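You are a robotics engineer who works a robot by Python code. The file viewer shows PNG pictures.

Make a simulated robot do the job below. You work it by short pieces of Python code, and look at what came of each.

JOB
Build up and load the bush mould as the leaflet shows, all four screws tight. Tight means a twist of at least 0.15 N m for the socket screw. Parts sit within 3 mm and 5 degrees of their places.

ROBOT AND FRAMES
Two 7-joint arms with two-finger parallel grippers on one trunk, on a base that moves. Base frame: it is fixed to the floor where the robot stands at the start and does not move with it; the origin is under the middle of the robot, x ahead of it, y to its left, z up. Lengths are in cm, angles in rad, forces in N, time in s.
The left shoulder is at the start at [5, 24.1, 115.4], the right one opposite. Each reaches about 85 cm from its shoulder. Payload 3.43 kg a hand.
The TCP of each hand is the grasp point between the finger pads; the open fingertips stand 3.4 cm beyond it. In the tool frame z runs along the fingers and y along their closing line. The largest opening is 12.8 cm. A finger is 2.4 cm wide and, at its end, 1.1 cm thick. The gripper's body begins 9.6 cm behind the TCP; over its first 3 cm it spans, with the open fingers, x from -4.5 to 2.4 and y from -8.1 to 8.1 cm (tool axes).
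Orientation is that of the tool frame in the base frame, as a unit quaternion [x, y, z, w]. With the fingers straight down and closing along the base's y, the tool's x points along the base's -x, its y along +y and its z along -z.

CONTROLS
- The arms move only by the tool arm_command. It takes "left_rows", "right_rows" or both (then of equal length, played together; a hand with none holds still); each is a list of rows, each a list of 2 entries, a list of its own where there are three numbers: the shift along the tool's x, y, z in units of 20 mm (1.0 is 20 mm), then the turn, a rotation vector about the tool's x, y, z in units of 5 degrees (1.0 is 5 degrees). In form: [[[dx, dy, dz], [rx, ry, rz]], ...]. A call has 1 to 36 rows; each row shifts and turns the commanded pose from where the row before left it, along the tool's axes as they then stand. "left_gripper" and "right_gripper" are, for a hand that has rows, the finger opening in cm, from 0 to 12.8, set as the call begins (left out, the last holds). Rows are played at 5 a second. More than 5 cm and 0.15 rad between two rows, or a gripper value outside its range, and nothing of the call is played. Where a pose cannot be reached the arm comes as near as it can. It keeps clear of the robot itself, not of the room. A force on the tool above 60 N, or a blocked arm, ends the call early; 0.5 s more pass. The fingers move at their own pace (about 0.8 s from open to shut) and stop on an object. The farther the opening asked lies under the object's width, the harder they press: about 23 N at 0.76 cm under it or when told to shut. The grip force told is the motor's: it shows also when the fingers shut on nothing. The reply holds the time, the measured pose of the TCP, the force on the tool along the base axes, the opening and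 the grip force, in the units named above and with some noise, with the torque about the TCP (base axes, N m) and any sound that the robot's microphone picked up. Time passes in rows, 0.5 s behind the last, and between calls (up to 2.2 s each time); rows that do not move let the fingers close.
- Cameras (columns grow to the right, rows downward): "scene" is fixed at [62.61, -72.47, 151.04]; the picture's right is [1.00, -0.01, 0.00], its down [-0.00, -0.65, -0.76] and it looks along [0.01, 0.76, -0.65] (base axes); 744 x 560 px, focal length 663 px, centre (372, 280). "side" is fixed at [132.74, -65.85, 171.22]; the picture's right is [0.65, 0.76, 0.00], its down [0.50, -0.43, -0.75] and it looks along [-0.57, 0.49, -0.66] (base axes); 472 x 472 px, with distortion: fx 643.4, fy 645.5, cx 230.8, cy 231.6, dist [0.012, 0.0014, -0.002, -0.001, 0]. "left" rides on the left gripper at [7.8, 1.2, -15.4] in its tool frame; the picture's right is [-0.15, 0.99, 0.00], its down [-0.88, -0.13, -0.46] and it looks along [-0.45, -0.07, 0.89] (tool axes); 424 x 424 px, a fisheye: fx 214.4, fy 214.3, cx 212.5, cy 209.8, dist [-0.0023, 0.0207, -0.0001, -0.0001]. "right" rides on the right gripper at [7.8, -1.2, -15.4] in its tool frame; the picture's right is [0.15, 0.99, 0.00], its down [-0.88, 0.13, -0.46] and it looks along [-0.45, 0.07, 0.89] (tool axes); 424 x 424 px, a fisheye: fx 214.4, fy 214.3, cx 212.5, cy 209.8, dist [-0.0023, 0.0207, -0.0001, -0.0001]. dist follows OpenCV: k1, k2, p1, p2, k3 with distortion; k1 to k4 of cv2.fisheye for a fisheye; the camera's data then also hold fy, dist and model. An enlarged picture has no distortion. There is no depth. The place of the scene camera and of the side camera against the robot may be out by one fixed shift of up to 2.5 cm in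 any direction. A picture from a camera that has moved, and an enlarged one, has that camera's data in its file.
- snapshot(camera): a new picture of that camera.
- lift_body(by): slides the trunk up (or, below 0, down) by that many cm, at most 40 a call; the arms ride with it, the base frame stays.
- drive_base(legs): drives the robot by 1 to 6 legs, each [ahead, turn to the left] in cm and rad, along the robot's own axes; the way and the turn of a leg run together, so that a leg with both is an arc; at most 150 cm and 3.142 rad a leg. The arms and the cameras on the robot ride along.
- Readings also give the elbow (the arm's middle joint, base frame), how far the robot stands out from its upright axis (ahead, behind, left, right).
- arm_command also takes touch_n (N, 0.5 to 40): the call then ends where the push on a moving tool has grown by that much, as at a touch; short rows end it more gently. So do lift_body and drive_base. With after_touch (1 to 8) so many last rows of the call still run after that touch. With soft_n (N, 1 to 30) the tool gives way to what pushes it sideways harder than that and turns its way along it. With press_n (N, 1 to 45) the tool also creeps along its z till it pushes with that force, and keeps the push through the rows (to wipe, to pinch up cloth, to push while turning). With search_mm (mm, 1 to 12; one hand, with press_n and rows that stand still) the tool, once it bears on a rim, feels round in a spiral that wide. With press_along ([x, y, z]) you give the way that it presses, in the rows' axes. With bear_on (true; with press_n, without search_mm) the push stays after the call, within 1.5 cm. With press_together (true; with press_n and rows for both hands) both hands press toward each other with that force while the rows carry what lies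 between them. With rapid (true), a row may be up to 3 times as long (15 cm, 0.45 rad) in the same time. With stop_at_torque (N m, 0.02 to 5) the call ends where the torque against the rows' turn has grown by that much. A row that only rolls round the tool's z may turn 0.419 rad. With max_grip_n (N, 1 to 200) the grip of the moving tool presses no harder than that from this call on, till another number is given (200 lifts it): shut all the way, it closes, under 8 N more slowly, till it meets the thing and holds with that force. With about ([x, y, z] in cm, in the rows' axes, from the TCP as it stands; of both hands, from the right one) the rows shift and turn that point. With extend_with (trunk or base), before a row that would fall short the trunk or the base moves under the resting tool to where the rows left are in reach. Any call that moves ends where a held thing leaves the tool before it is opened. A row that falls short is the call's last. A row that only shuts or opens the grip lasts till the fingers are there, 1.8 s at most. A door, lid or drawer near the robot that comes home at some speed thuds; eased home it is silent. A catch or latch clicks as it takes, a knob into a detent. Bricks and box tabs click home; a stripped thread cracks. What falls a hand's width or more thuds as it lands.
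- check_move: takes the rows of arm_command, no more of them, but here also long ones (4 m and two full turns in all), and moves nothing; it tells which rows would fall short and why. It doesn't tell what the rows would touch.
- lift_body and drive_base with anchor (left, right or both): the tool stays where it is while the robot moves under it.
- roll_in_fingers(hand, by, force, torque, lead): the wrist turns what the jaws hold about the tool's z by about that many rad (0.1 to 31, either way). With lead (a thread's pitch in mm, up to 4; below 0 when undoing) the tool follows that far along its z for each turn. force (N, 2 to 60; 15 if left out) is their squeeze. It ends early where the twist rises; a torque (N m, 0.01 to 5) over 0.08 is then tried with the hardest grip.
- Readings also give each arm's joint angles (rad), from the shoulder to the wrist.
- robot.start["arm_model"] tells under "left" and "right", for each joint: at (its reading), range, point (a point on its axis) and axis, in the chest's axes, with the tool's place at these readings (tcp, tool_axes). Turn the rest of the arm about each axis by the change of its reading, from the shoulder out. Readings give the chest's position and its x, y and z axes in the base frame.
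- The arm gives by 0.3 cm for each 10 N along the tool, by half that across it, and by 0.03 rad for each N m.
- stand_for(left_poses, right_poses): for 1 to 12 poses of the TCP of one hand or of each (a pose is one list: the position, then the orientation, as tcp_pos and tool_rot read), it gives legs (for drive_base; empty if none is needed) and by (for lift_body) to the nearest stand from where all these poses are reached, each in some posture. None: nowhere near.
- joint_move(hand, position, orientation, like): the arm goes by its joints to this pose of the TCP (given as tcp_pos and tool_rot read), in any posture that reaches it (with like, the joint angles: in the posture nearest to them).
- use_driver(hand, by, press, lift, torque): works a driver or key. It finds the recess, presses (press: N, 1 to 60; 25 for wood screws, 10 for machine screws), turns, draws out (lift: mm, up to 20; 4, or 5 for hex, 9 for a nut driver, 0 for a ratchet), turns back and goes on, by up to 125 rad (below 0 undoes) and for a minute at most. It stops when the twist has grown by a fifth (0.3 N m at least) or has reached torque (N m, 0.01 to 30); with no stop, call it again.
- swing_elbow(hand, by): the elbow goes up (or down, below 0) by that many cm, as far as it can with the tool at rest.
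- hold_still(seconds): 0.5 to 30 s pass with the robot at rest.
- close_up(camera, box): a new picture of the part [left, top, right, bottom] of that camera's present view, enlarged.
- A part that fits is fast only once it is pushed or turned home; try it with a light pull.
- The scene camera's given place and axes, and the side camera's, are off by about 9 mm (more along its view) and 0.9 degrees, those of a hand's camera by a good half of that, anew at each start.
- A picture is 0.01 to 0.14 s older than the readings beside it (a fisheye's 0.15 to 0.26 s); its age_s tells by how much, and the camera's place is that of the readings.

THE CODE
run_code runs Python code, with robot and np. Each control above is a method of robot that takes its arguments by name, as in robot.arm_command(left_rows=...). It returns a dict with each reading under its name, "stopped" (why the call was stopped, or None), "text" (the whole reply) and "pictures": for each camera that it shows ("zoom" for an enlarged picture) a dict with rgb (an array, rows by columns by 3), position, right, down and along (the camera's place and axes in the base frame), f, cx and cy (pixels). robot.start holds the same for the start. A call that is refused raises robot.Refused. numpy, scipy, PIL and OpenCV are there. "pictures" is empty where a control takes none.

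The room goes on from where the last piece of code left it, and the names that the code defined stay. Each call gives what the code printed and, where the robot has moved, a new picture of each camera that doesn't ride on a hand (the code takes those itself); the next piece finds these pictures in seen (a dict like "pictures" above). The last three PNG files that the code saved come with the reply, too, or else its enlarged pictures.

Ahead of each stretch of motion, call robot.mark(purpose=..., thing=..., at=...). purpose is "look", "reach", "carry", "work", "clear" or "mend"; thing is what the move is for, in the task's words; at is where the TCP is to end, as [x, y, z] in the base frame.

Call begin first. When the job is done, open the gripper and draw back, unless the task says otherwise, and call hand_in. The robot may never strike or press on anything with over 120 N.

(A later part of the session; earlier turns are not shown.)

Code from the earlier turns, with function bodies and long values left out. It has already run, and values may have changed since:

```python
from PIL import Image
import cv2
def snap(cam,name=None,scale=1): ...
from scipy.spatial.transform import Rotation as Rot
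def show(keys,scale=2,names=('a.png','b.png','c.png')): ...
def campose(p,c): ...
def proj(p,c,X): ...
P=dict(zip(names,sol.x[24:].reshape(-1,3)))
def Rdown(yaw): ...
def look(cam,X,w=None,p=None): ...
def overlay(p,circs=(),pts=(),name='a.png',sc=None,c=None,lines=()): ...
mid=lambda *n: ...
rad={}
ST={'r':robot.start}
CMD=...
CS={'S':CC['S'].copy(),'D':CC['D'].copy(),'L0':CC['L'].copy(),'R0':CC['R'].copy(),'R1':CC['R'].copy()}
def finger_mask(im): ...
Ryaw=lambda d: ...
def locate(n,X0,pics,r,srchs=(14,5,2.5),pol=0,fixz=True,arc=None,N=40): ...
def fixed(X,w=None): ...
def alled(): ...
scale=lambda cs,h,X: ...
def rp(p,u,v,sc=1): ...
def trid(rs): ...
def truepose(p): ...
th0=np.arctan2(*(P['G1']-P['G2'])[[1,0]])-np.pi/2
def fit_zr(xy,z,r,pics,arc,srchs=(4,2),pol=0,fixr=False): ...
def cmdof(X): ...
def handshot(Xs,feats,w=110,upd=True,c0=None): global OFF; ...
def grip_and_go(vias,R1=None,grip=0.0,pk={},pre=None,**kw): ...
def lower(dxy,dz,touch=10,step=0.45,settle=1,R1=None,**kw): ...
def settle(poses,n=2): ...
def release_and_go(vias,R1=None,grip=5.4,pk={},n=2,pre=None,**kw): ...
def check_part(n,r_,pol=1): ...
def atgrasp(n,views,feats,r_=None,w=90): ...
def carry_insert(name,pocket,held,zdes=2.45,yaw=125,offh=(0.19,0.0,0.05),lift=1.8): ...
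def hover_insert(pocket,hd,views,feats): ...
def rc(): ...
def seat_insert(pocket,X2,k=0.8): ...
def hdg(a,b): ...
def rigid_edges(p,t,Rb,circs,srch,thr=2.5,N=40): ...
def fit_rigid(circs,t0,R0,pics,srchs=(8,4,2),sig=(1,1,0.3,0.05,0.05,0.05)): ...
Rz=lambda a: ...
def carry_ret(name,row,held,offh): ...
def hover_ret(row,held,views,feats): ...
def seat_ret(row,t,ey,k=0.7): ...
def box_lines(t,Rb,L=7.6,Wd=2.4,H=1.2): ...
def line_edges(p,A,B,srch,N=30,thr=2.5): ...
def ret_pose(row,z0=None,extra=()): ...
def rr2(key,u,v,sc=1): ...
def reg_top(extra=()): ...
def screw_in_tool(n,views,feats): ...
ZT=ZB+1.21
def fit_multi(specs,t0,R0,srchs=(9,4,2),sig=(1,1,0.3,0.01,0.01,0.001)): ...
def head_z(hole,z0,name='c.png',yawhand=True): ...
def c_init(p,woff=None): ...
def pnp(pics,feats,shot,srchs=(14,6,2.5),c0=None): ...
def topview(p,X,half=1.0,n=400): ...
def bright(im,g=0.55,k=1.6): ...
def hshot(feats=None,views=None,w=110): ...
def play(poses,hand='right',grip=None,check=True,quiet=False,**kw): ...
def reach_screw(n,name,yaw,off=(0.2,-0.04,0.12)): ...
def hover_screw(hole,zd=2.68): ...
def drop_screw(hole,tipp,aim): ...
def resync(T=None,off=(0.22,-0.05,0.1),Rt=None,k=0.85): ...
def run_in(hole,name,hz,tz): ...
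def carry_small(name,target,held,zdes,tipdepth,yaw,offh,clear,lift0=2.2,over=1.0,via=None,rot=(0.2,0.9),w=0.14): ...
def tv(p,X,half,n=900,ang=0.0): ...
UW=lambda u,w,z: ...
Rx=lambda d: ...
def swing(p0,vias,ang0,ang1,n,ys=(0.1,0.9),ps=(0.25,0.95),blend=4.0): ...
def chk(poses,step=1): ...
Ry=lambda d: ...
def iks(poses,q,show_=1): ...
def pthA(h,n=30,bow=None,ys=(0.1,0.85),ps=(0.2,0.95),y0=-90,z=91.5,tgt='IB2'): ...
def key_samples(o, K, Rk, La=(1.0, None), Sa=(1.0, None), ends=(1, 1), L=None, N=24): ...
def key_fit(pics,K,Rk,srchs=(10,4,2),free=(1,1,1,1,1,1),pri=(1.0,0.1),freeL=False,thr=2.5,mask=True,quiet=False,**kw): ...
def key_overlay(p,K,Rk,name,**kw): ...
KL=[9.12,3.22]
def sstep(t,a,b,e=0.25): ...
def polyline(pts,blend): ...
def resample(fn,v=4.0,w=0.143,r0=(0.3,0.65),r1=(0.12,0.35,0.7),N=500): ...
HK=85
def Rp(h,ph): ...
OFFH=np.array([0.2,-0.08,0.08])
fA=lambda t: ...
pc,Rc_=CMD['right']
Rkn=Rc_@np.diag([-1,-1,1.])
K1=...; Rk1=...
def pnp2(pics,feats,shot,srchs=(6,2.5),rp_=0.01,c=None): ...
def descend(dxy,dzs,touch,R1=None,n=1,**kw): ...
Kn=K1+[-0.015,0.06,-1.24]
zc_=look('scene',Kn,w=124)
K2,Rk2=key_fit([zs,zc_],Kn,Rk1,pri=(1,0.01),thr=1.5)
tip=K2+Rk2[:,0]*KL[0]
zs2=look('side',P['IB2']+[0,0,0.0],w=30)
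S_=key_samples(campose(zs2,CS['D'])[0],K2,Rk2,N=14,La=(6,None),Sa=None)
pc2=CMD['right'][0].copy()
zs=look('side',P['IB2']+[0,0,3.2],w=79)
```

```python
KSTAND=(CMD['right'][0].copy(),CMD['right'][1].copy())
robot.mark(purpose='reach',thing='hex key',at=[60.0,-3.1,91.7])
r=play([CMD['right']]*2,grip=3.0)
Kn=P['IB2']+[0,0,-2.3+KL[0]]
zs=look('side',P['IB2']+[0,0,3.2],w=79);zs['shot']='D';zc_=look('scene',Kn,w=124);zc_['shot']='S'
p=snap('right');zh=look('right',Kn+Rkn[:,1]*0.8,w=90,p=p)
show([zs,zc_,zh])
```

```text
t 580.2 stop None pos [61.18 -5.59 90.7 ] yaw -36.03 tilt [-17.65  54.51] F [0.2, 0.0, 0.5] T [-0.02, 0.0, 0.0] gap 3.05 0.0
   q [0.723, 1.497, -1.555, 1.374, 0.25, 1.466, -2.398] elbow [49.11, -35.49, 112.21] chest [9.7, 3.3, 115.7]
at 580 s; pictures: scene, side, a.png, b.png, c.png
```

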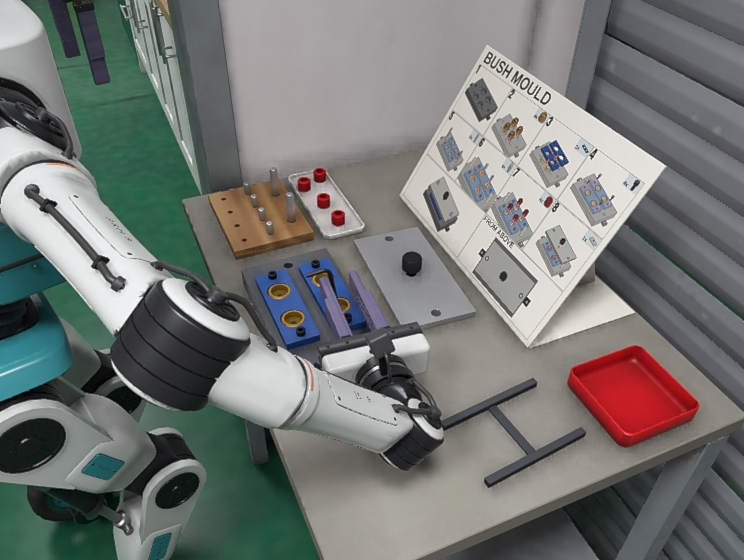

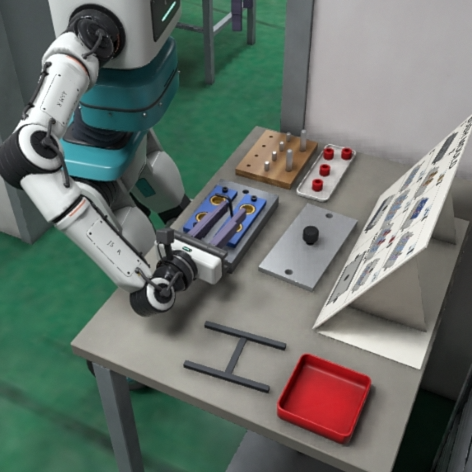

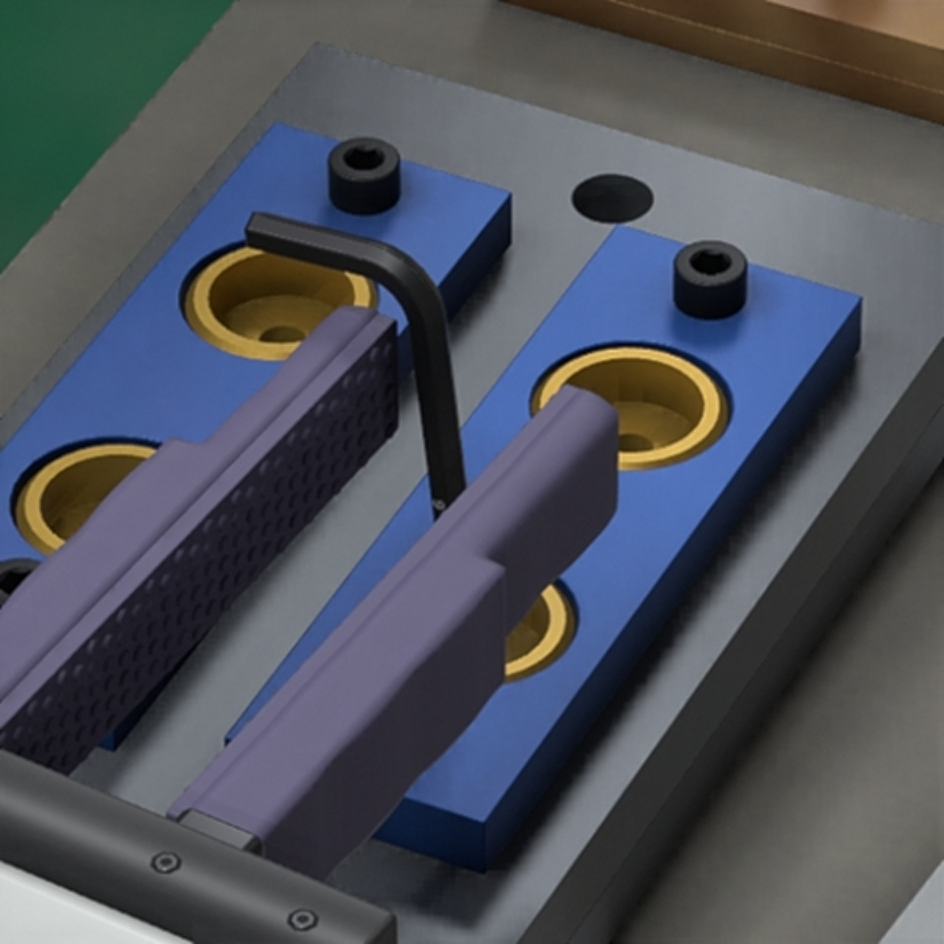

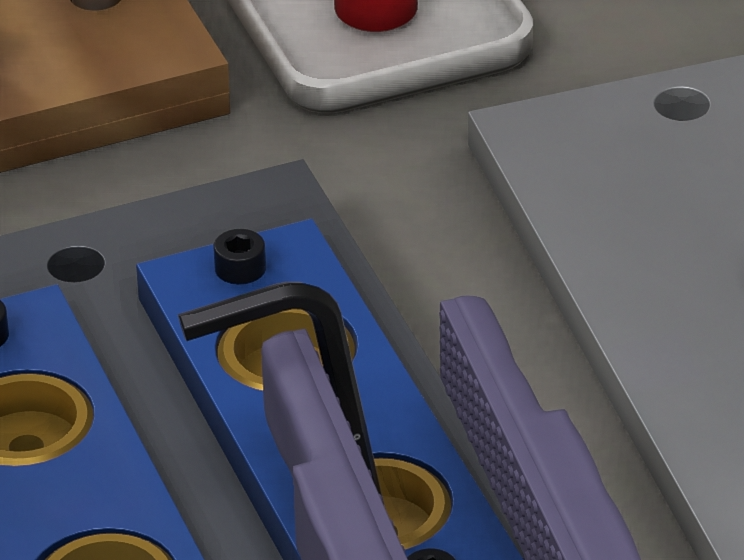

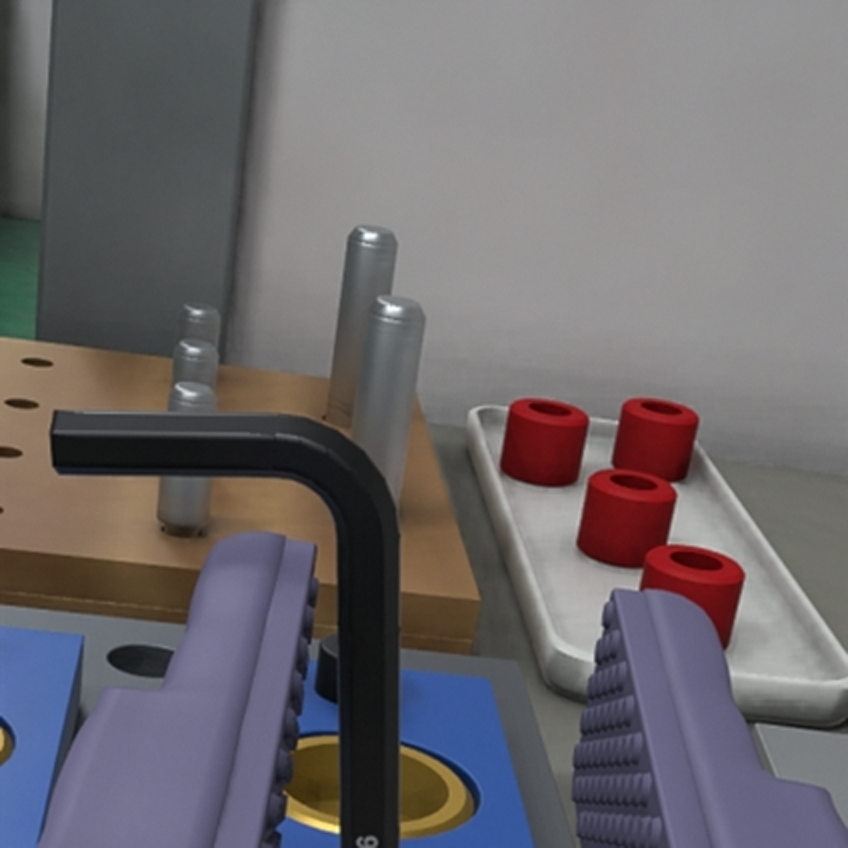

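```python
Rg=Rot.from_rotvec(np.radians(-6.7)*Rc_[:,2]).as_matrix()@Rkn
piv=P['IB2']+[0,0,-1.65];Kg=piv-Rg[:,0]*(KL[0]-0.65);print(Kg,Rg[:,0],Rg[:,1])
zs['kw']=dict(La=(1.0,5.0),Sa=(1.0,None),ends=(0,1));zc_['kw']=dict(La=(1.0,2.0),Sa=(1.0,None),ends=(0,1))
K2,Rk2=key_fit([zs,zc_],Kg,Rg,srchs=(16,6,2),pri=(1,0.05),thr=1.5)
tip=K2+Rk2[:,0]*KL[0];print('tip',tip-P['IB2'],'lean',np.degrees(Rk2[:2,0]),'short heading',np.degrees(np.arctan2(Rk2[1,1],Rk2[0,1])-th0))
key_overlay(zs,K2,Rk2,'a.png');key_overlay(zc_,K2,Rk2,'b.png')
def toolR(Rk): return np.c_[-Rk[:,1],np.cross(Rk[:,0],-Rk[:,1]),Rk[:,0]]
KTOP=np.array([0.3,0,-1.35])   # key corner in the tool frame for the top grip
Rtop=toolR(Rk2);Ttop=K2-Rtop@KTOP;print(Ttop,Rtop)
```

```text
[59.479 -3.025 93.008] [ 0.111  0.036 -0.993] [-0.945 -0.305 -0.117]
keyfit d [-0.257  0.275 -0.032] rot [-2.29 -2.23  0.44] dL [0. 0.] [(71, 0.93, 0.34), (76, 0.86, 0.58)]
tip [ 0.165 -0.054 -2.288] lean [ 8.564 -0.16 ] short heading -184.1876458229974
[59.142 -2.849 91.599] [[ 0.938  0.313  0.149]
 [ 0.317 -0.948 -0.003]
 [ 0.141  0.05  -0.989]]
at 580 s; pictures: a.png, b.png
```

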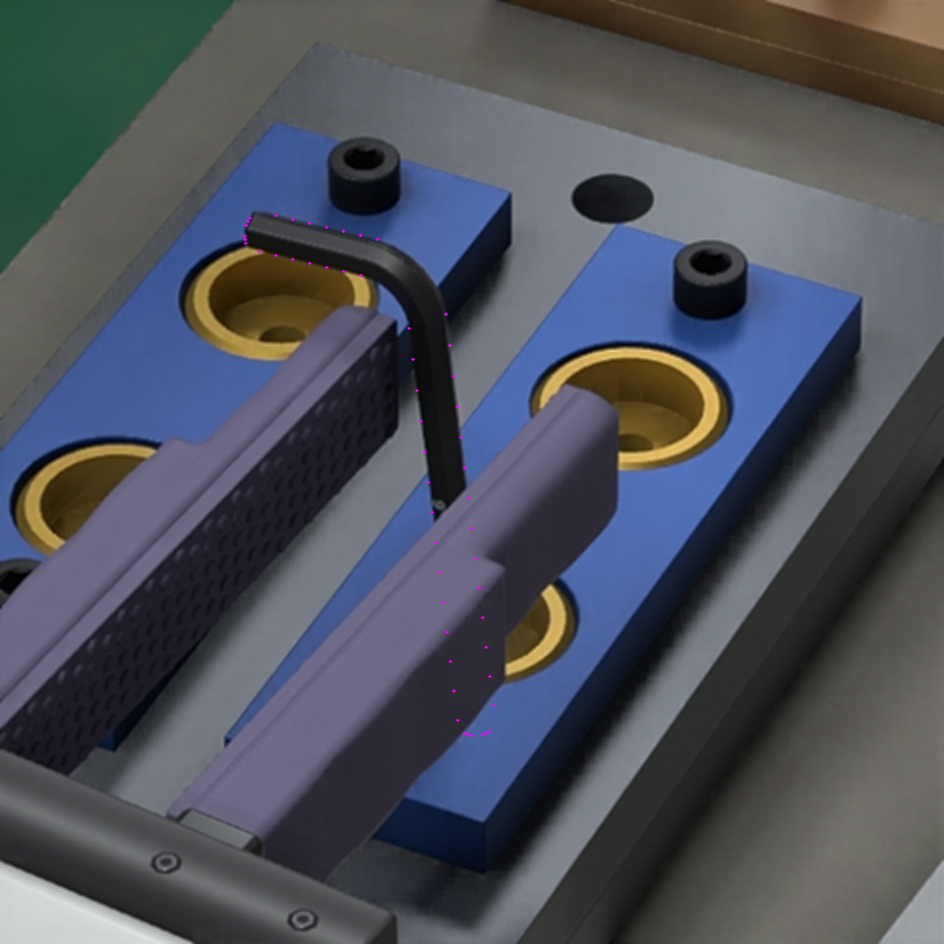

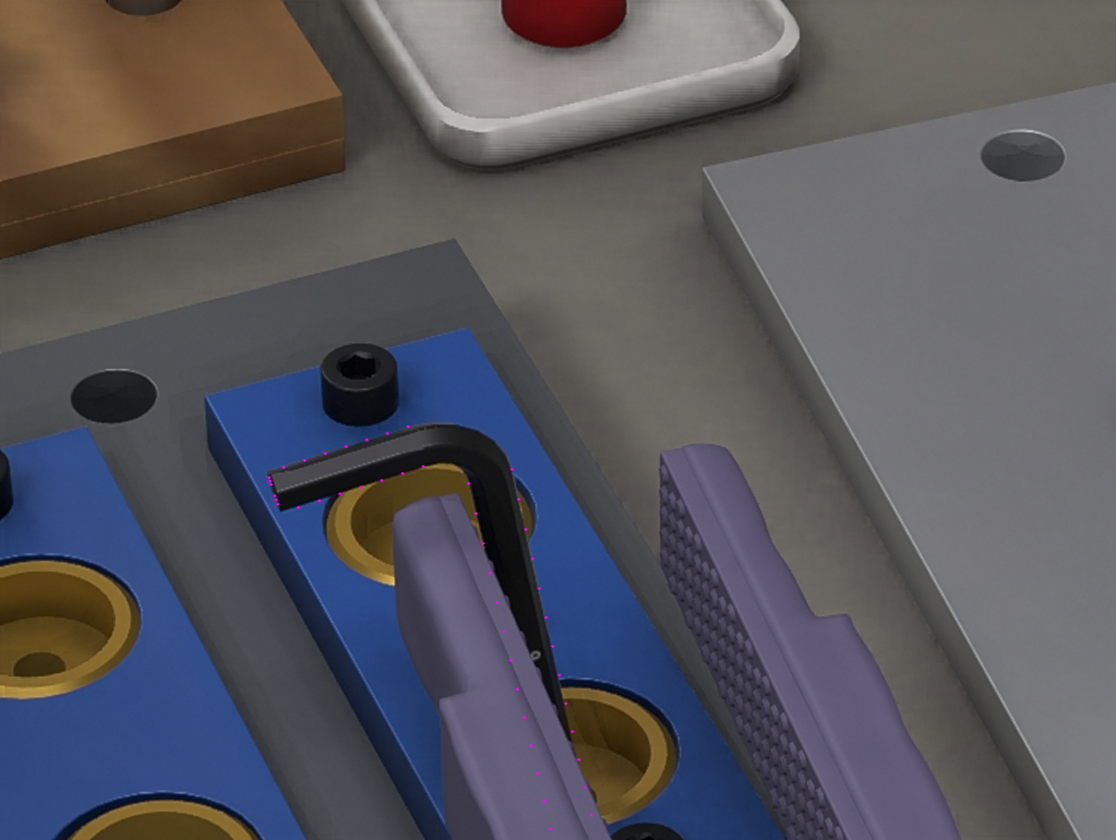

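```python
def keypts(K,Rk): return np.array([K+Rk[:,0]*s for s in np.linspace(0.3,KL[0],30)]+[K+Rk[:,1]*s for s in np.linspace(0.3,KL[1],12)])
def fclear(p,R,pts,gap,off=OFFH):
    q=(pts-(p+off))@R;best=9
    for (x0,x1),(y0,y1),(z0,z1) in[((-1.25,1.25),(gap/2,gap/2+1.15),(-1,3.4)),((-1.5,1.5),(gap/2,gap/2+1.8),(-9.6,0.2))]:
        d=np.c_[np.maximum(np.maximum(x0-q[:,0],q[:,0]-x1),0),np.maximum(np.maximum(y0-abs(q[:,1]),abs(q[:,1])-y1),0),np.maximum(np.maximum(z0-q[:,2],q[:,2]-z1),0)]
        best=min(best,np.linalg.norm(d,axis=1).min())
    return best-0.35
OFFV=np.array([0.24,-0.06,0.08])
def regrip_fn(ph,Rh_,h,pt,Rt_):
    F0=ph+3.4*Rh_[:,2];F4=pt+3.4*Rt_[:,2];zt=Rt_[:,2];hd=Rh_[:,2]
    F3=F4-zt*6.8;F1=F0-2.0*hd+[0,0,0.2];F2=np.r_[(F1+0.3*(F3-F1))[:2],F3[2]+0.6]
    pl=polyline([F0,F1,F2,F3,F4],[1.0,2.0,1.4])
    yw=np.degrees(np.arctan2(Rt_[1,0],Rt_[0,0])-th0);yw=h+(yw-h+180)%360-180;tv_=Rot.from_matrix(Rt_@Ryaw(yw).T).as_rotvec();t0=Rot.from_matrix(Rh_@Rp(h,90).T).as_rotvec()
    def fn(t):
        a=sstep(t,0.06,0.50,0.2);b=sstep(t,0.36,0.64,0.15)
        R=Rot.from_rotvec(tv_*b+t0*(1-a)).as_matrix()@Rp(h+(yw-h)*b,90*(1-a));return pl(t)-3.4*R[:,2],R
    return fn
fn=regrip_fn(*CMD['right'],HK,Ttop-OFFV,Rtop);ps=resample(fn,v=2.0)
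kp=keypts(K2,Rk2);print(len(ps),[round(fclear(p_,R_,kp,3.0),1) for p_,R_ in ps])
iks(ps,np.array(ST['r']['right_joint angles']),3);print(chk(ps))
```

```text
27 [np.float64(0.5), np.float64(1.3), np.float64(1.4), np.float64(1.2), np.float64(1.1), np.float64(1.1), np.float64(1.2), np.float64(1.3), np.float64(1.5), np.float64(1.7), np.float64(1.9), np.float64(1.9), np.float64(2.0), np.float64(2.0), np.float64(2.0), np.float64(2.0), np.float64(1.9), np.float64(1.7), np.float64(1.5), np.float64(1.4), np.float64(1.3), np.float64(1.3), np.float64(1.1), np.float64(1.1), np.float64(1.1), np.float64(1.1), np.float64(1.1)]
0 [ 0.72  1.5  -1.56  1.36  0.25  1.48 -2.4 ] e 0.0 elb [ 49. -36. 113.] wr [ 69. -29.  91.]
3 [ 0.79  1.72 -1.41  1.59 -0.07  1.24 -2.12] e 0.0 elb [ 46. -38. 118.] wr [ 68. -29. 101.]
6 [ 0.75  1.86 -1.07  1.85 -0.55  1.07 -1.59] e 0.0 elb [ 43. -39. 121.] wr [ 67. -23. 111.]
9 [ 0.64  1.78 -0.64  2.04 -1.08  1.26 -0.96] e 0.0 elb [ 45. -38. 121.] wr [ 64. -14. 119.]
12 [ 0.74  1.48 -0.47  2.17 -1.46  1.68 -0.28] e 0.0 elb [ 50. -35. 114.] wr [ 59.  -8. 122.]
15 [ 0.88  1.27 -0.55  2.2  -1.59  1.95  0.26] e 0.0 elb [ 53. -31. 110.] wr [ 57.  -3. 122.]
18 [ 0.87  1.26 -0.56  2.25 -1.63  1.95  0.71] e 0.0 elb [ 53. -31. 110.] wr [ 56.  -3. 121.]
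21 [ 0.83  1.27 -0.57  2.3  -1.68  1.92  1.14] e 0.0 elb [ 53. -31. 110.] wr [ 55.  -3. 120.]
24 [ 0.71  1.3  -0.62  2.29 -1.81  1.78  1.18] e 0.0 elb [ 52. -32. 110.] wr [ 55.  -3. 116.]
26 [ 0.69  1.31 -0.63  2.29 -1.83  1.75  1.17] e 0.0 elb [ 52. -32. 109.] wr [ 55.  -3. 115.]
every row is in reach
at 580 s; pictures: scene, side
```

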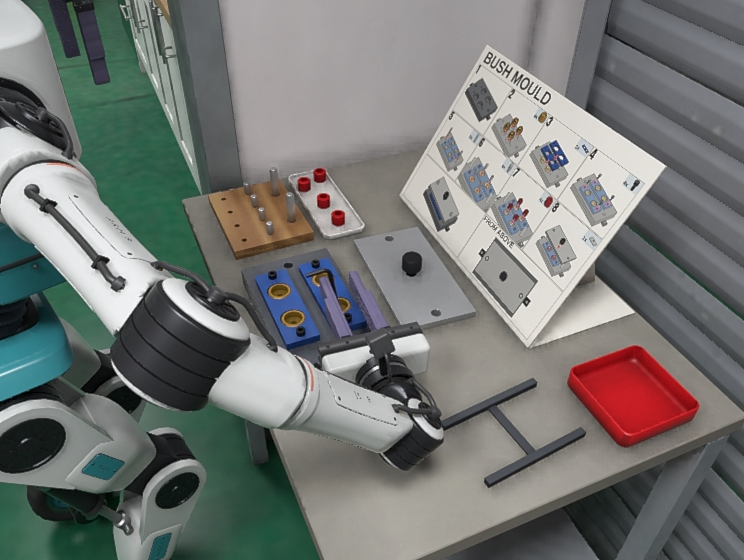

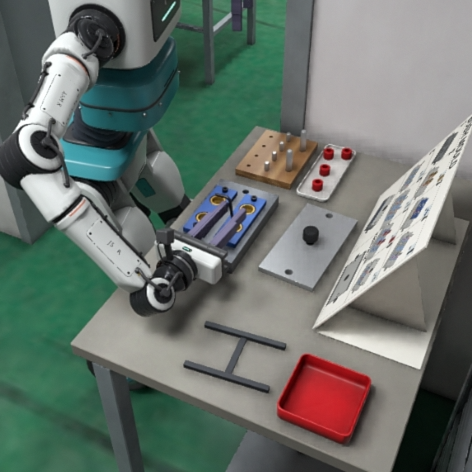

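```python
robot.mark(purpose='reach',thing='hex key',at=list(map(float,ps[-1][0])))
r=play(settle(ps));print(rc())
p,sh,T,R=hshot(['IB1','IB2','IA1','IA2','G1','G2','lH1','lH2'],[mid('IA1','IB1'),P['IB2'],P['G2'],P['lH2']],w=100)
print('T',T,T-CMD['right'][0],np.degrees(Rot.from_matrix(R@CMD['right'][1].T).as_rotvec()))
zh=look('right',K2+Rk2[:,0]*3.5+Rk2[:,1]*0.5,w=90,p=p);zh['shot']=sh
zs=look('side',P['IB2']+[0,0,3.2],w=79);zs['shot']='D';zc_=look('scene',K2,w=124);zc_['shot']='S'
key_overlay(zh,K2,Rk2,'a.png');key_overlay(zs,K2,Rk2,'b.png');key_overlay(zc_,K2,Rk2,'c.png')
print(R.T@(K2-T),R.T@Rk2)
```

```text
t 586.1 stop None pos [58.91 -2.67 91.44] yaw 18.77 tilt [ 8.23 -0.04] F [-0.3, 0.5, -0.4] T [0.02, 0.03, 0.0] gap 3.05 0.1
   q [0.792, 1.337, -0.761, 2.283, -1.812, 1.705, 1.178] elbow [52.04, -32.12, 111.12] chest [9.66, 3.23, 115.69]
[ 0.008  0.119 -0.079]
pnp R48 [ 0.001 -0.05   0.065] [0.062 4.967 1.322] n 200 inl 0.96 med 0.23
T [59.141 -2.791 91.473] [ 0.239 -0.002 -0.046] [-0.108  0.087 -0.046]
[ 0.297  0.064 -1.475] [[ 0.002 -1.    -0.001]
 [-0.001  0.001 -1.   ]
 [ 1.     0.002 -0.001]]
at 586 s; pictures: scene, side, a.png, b.png, c.png
```

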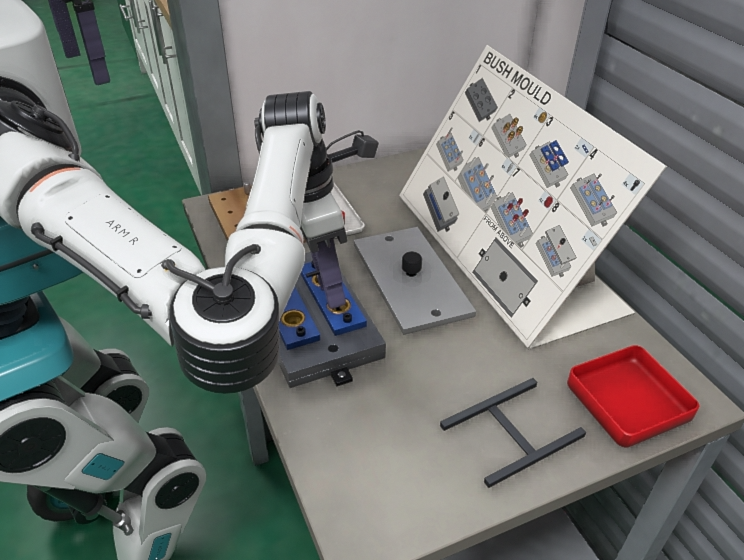

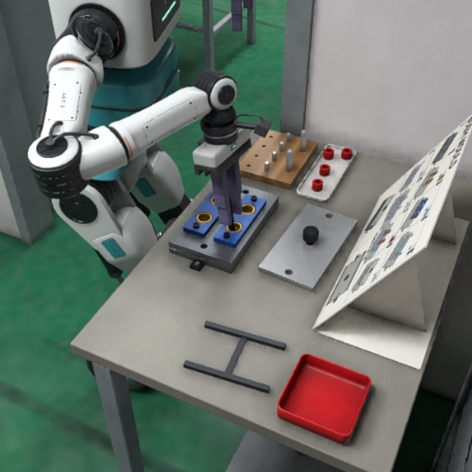

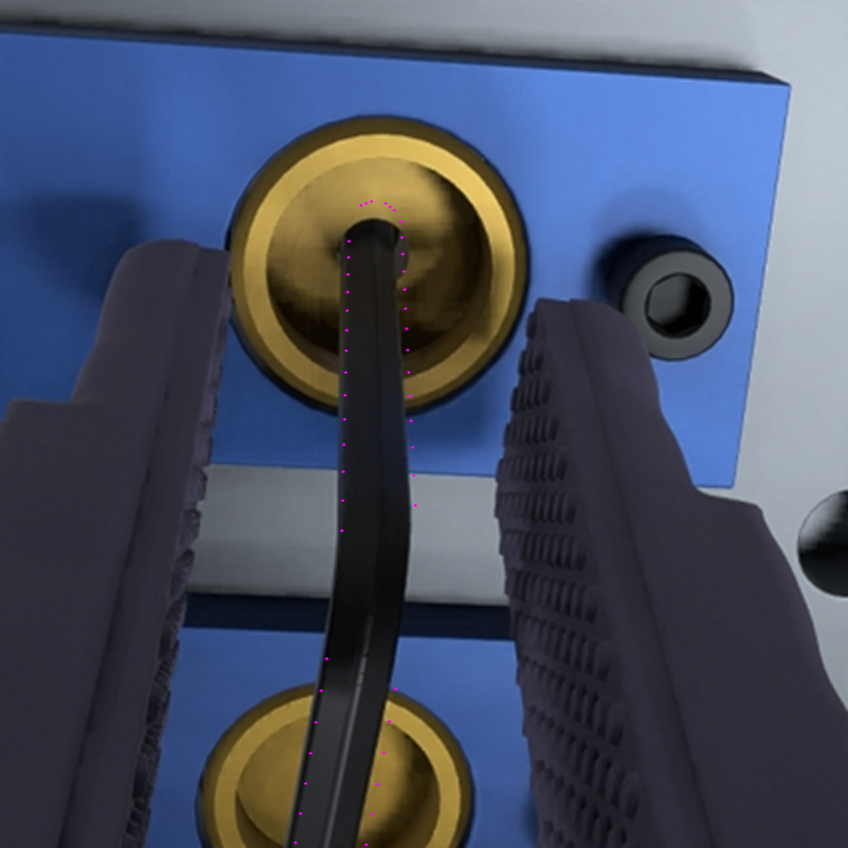

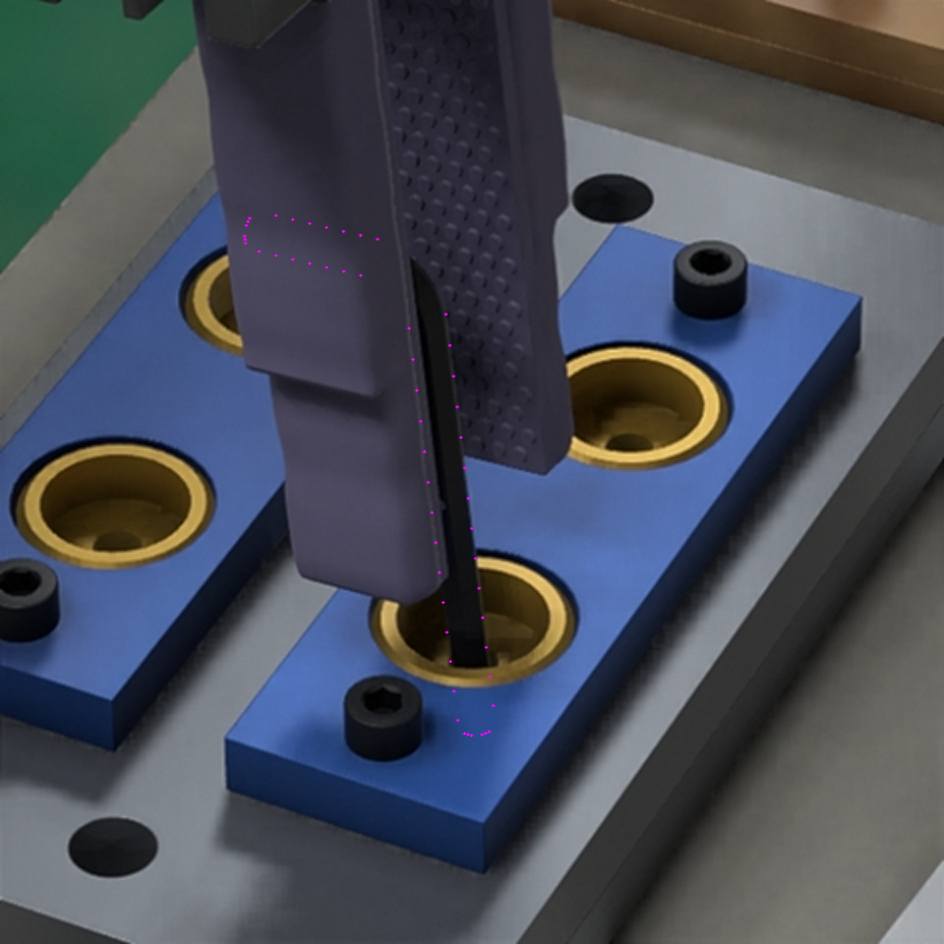

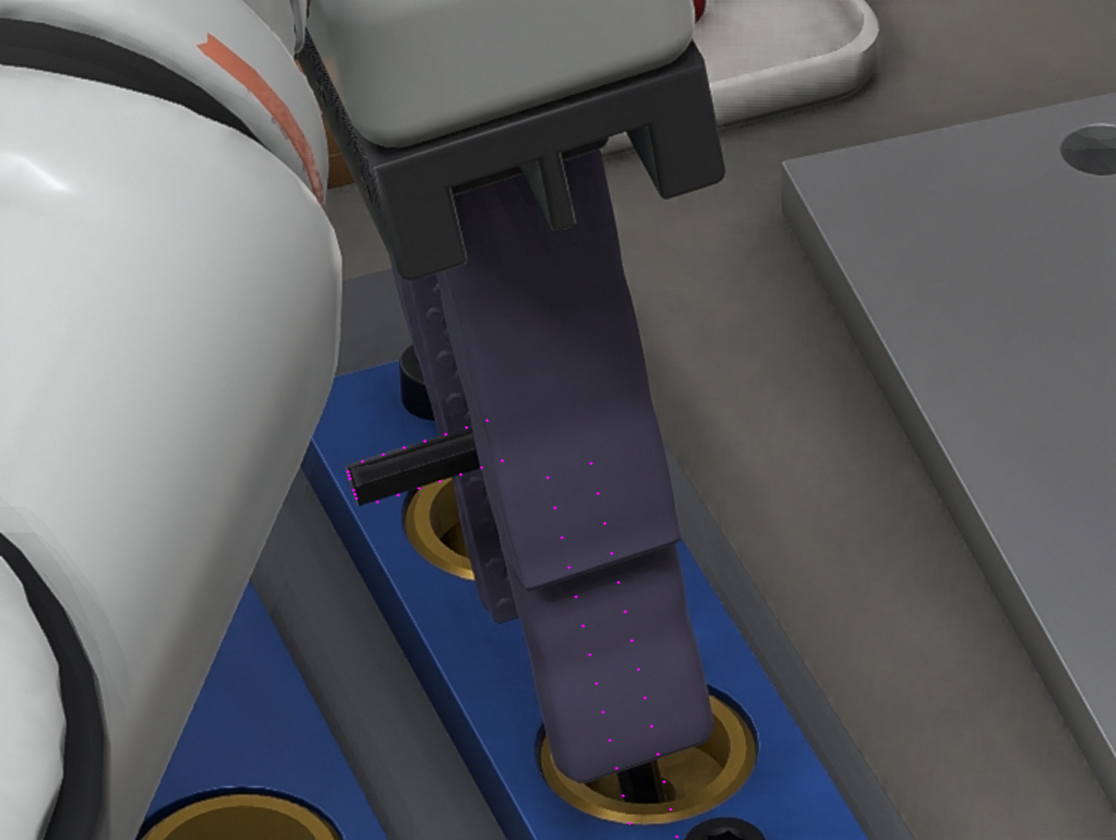

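```python
zh['kw']=dict(La=(1.0,7.2),Sa=(1.0,2.0),ends=(0,0));zs['kw']=dict(La=(5.6,7.5),Sa=None,ends=(0,0));zc_['kw']=dict(La=None,Sa=(1.7,None),ends=(0,1))
K3,Rk3=key_fit([zh,zs,zc_],K2,Rk2,srchs=(5,2),pri=(0.1,0.02),thr=1.0,mask=False)
print(R.T@(K3-T),R.T@Rk3,K3+Rk3[:,0]*KL[0]-P['IB2'])
robot.mark(purpose='carry',thing='hex key',at=[61.4,-5.8,94.8])
r=play([CMD['right']]*2,grip=0.0,max_grip_n=200)
p,sh,T,R=hshot(['IB1','IB2','IA1','IA2','G1','G2','lH1','lH2'],[mid('IA1','IB1'),P['IB2'],P['G2'],P['lH2']],w=100)
zh=look('right',K2+Rk2[:,0]*3.5+Rk2[:,1]*0.5,w=90,p=p);zh['shot']=sh
zs=look('side',P['IB2']+[0,0,3.2],w=79);zs['shot']='D';zc_=look('scene',K2,w=124);zc_['shot']='S'
key_overlay(zh,K3,Rk3,'a.png');key_overlay(zc_,K3,Rk3,'b.png')
HS={}
ims=[]
for n in('sB2','sB1','sA2','sA1'):
    X=np.r_[P[n][:2],ZT+0.79];z=look('right',X,w=71,p=p);z['shot']=sh;HS[n]=z;ims.append(bright(tv(z,X,0.8,420),0.6,1.8))
Image.fromarray(np.vstack([np.hstack(ims[:2]),np.hstack(ims[2:])])).save('c.png')
```

```text
keyfit d [ 0.011  0.059 -0.088] rot [-0.45  0.16  0.16] dL [ 0. -0.] [(58, 0.69, 0.28), (37, 0.78, 0.52), (29, 0.62, 0.68)]
[ 0.314  0.006 -1.386] [[-0.003 -1.    -0.004]
 [ 0.005  0.004 -1.   ]
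 [ 1.    -0.003  0.005]] [ 0.152 -0.062 -2.379]
t 587.3 stop None pos [58.9  -2.66 91.44] yaw 18.87 tilt [8.21 0.08] F [-0.3, -0.6, -1.5] T [0.03, -0.01, -0.02] gap 0.57 23.0
   q [0.792, 1.337, -0.761, 2.283, -1.812, 1.703, 1.178] elbow [52.04, -32.12, 111.12] chest [9.66, 3.24, 115.69]
pnp R49 [ 0.026 -0.046  0.052] [-0.168  3.782  0.792] n 166 inl 0.93 med 0.14
at 587 s; pictures: scene, side, a.png, b.png, c.png
```

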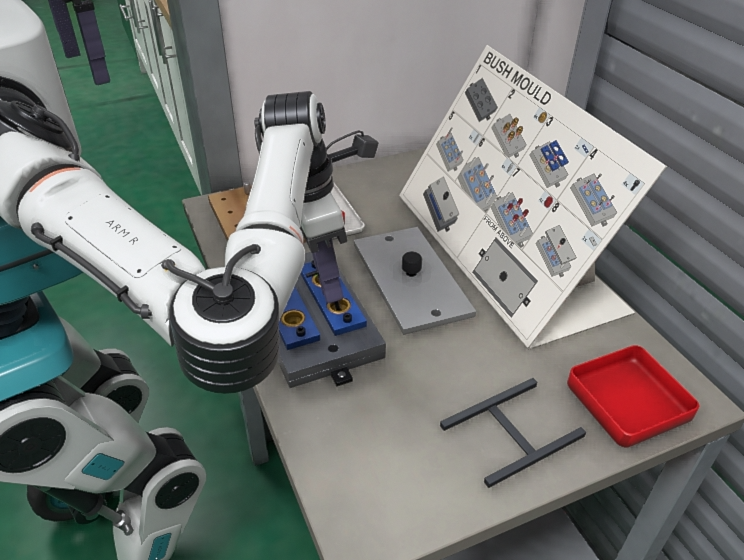

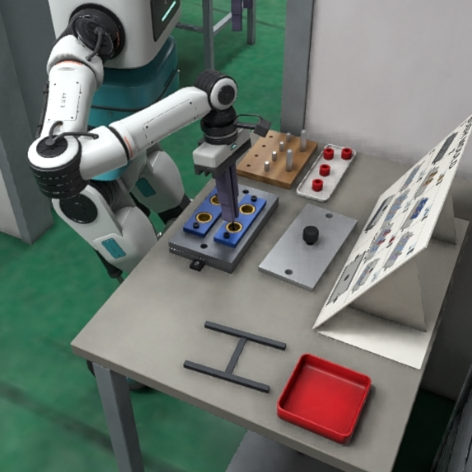

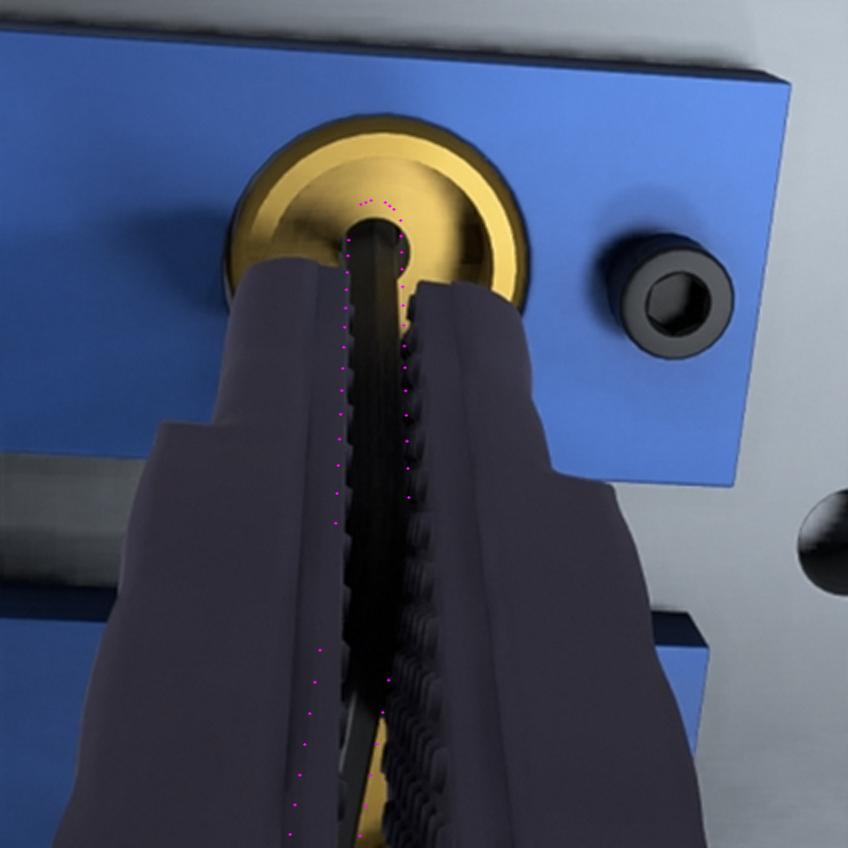

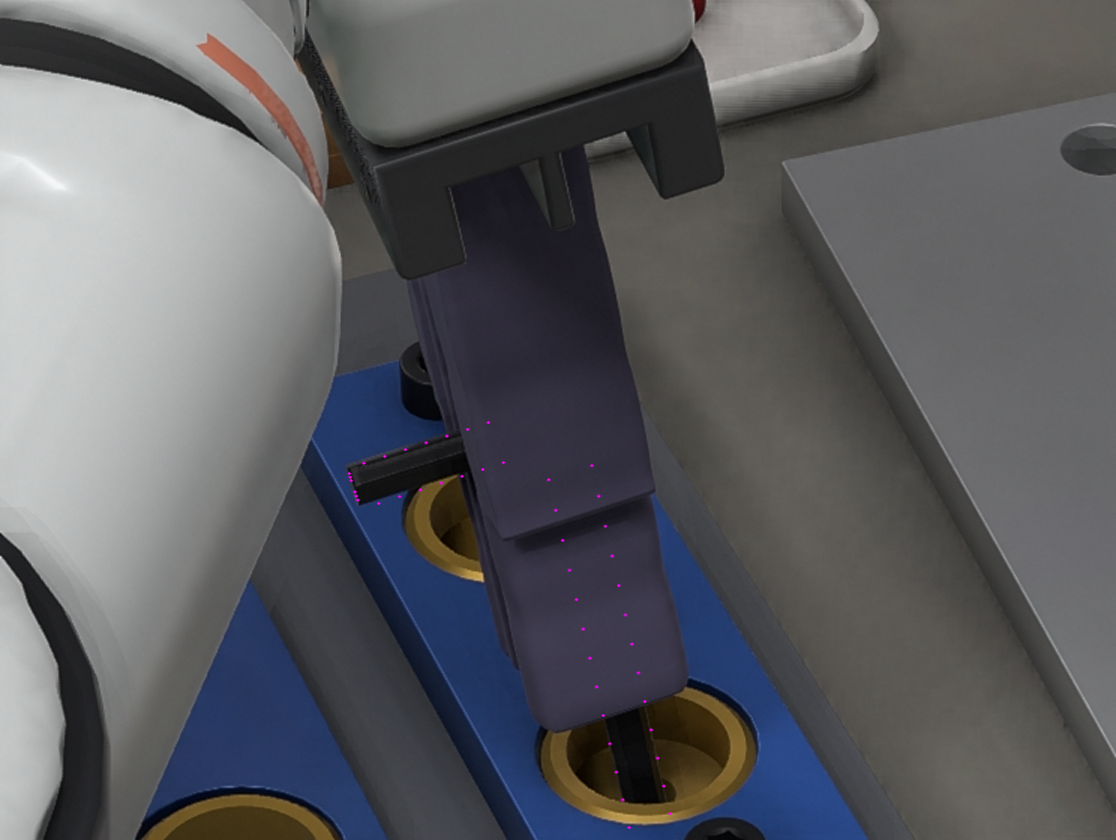

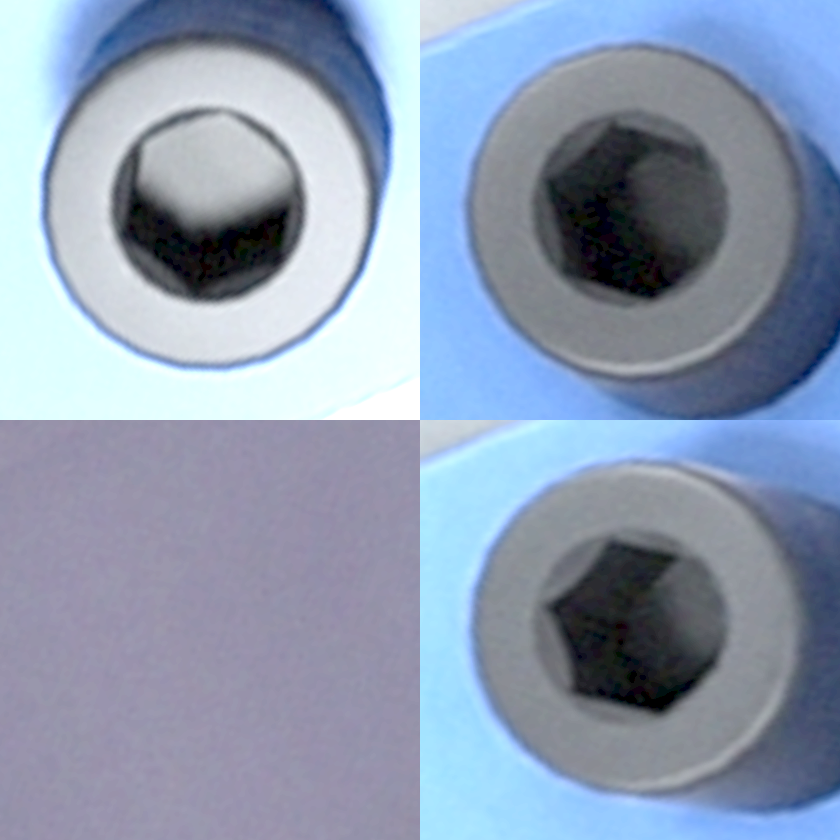

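```python
TIP=np.array([0.29,0.01,7.67]);ZH=ZT+0.79
def Rb(d): return Rdown(np.radians(d))
def tip_path(vias,R1,rot=(0.2,0.9),blend=1.2,v=2.2,w=0.14):
    p0,R0=CMD['right'];pl=polyline([p0+R0@TIP]+vias,blend);rv=Rot.from_matrix(R1@R0.T).as_rotvec()
    def fn(t):
        R=Rot.from_rotvec(rv*sstep(t,*rot)).as_matrix()@R0;return pl(t)-R@TIP,R
    return resample(fn,v=v,w=w)
OFFV=np.array([0.24,-0.04,0.05])
p0,R0=CMD['right'];t0=p0+R0@TIP;tg=np.r_[P['sB2'][:2],ZH+0.35]-OFFV
a1=t0-R0[:,2]*2.0
ps=tip_path([a1,np.r_[a1[:2],ZH+1.1],np.r_[tg[:2],ZH+1.1],tg],Rb(23),rot=(0.2,0.85),blend=[0.5,0.9,0.6]);print(len(ps))
robot.mark(purpose='carry',thing='hex key',at=list(map(float,ps[-1][0])))
r=play(settle(ps));print(rc())
def keyshot(n,views=None,show_=True):
    X=np.r_[P[n][:2],ZH]
    p,sh,T,R=hshot(['IB1','IB2','IA1','IA2','G1','G2','lH1','lH2'],views or [mid('IA1','IB1'),mid('IA2','IB2'),P['G2'],P['G1']],w=100)
    tip=T+R@TIP;print('tip by tool',(tip-X).round(3),'tilt',np.degrees(R[:2,2]).round(2),'yaw',np.degrees(np.arctan2(R[1,0],R[0,0])).round(1))
    Rk=np.c_[R[:,2],-R[:,0],np.cross(R[:,2],-R[:,0])];K=tip-Rk[:,0]*KL[0]
    zh=look('right',X+[0,0,0.5],w=71,p=p);zh['shot']=sh;zs=look('side',X+[0,0,1],w=40);zs['shot']='D';zc=look('scene',X+[0,0,1],w=62);zc['shot']='S'
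    if show_:
        for z,nm in zip((zh,zs,zc),('a.png','b.png','c.png')):
            c=CS[z['shot']];S=key_samples(campose(z,c)[0],K,Rk,N=8,La=(5.5,None),Sa=None)
            z2=dict(z);z2['rgb']=bright(z['rgb'],0.7,1.3)
            overlay(z2,[(X,0.65)],pts=proj(z,c,K+np.array([s[0] for s in S])@Rk.T),name=nm,c=c)
    return dict(p=p,sh=sh,T=T,R=R,K=K,Rk=Rk,zh=zh,zs=zs,zc=zc,X=X)
ks=keyshot('sB2')
```

```text
7
t 589.2 stop None pos [61.32 -5.71 94.86] yaw 23.07 tilt [-0.34 -0.07] F [0.2, 0.6, 1.0] T [0.0, 0.01, -0.03] gap 0.57 23.7
   q [0.845, 1.403, -0.684, 2.096, -1.58, 1.773, 0.892] elbow [51.21, -33.31, 112.58] chest [9.66, 3.24, 115.69]
[ 0.127  0.123 -0.143]
pnp R50 [-0.007 -0.113  0.038] [ 0.141  0.01  -0.433] n 379 inl 1.0 med 0.2
tip by tool [-0.002  0.001  0.248] tilt [-0.3  -0.14] yaw 22.9
at 589 s; pictures: scene, side, a.png, b.png, c.png
```

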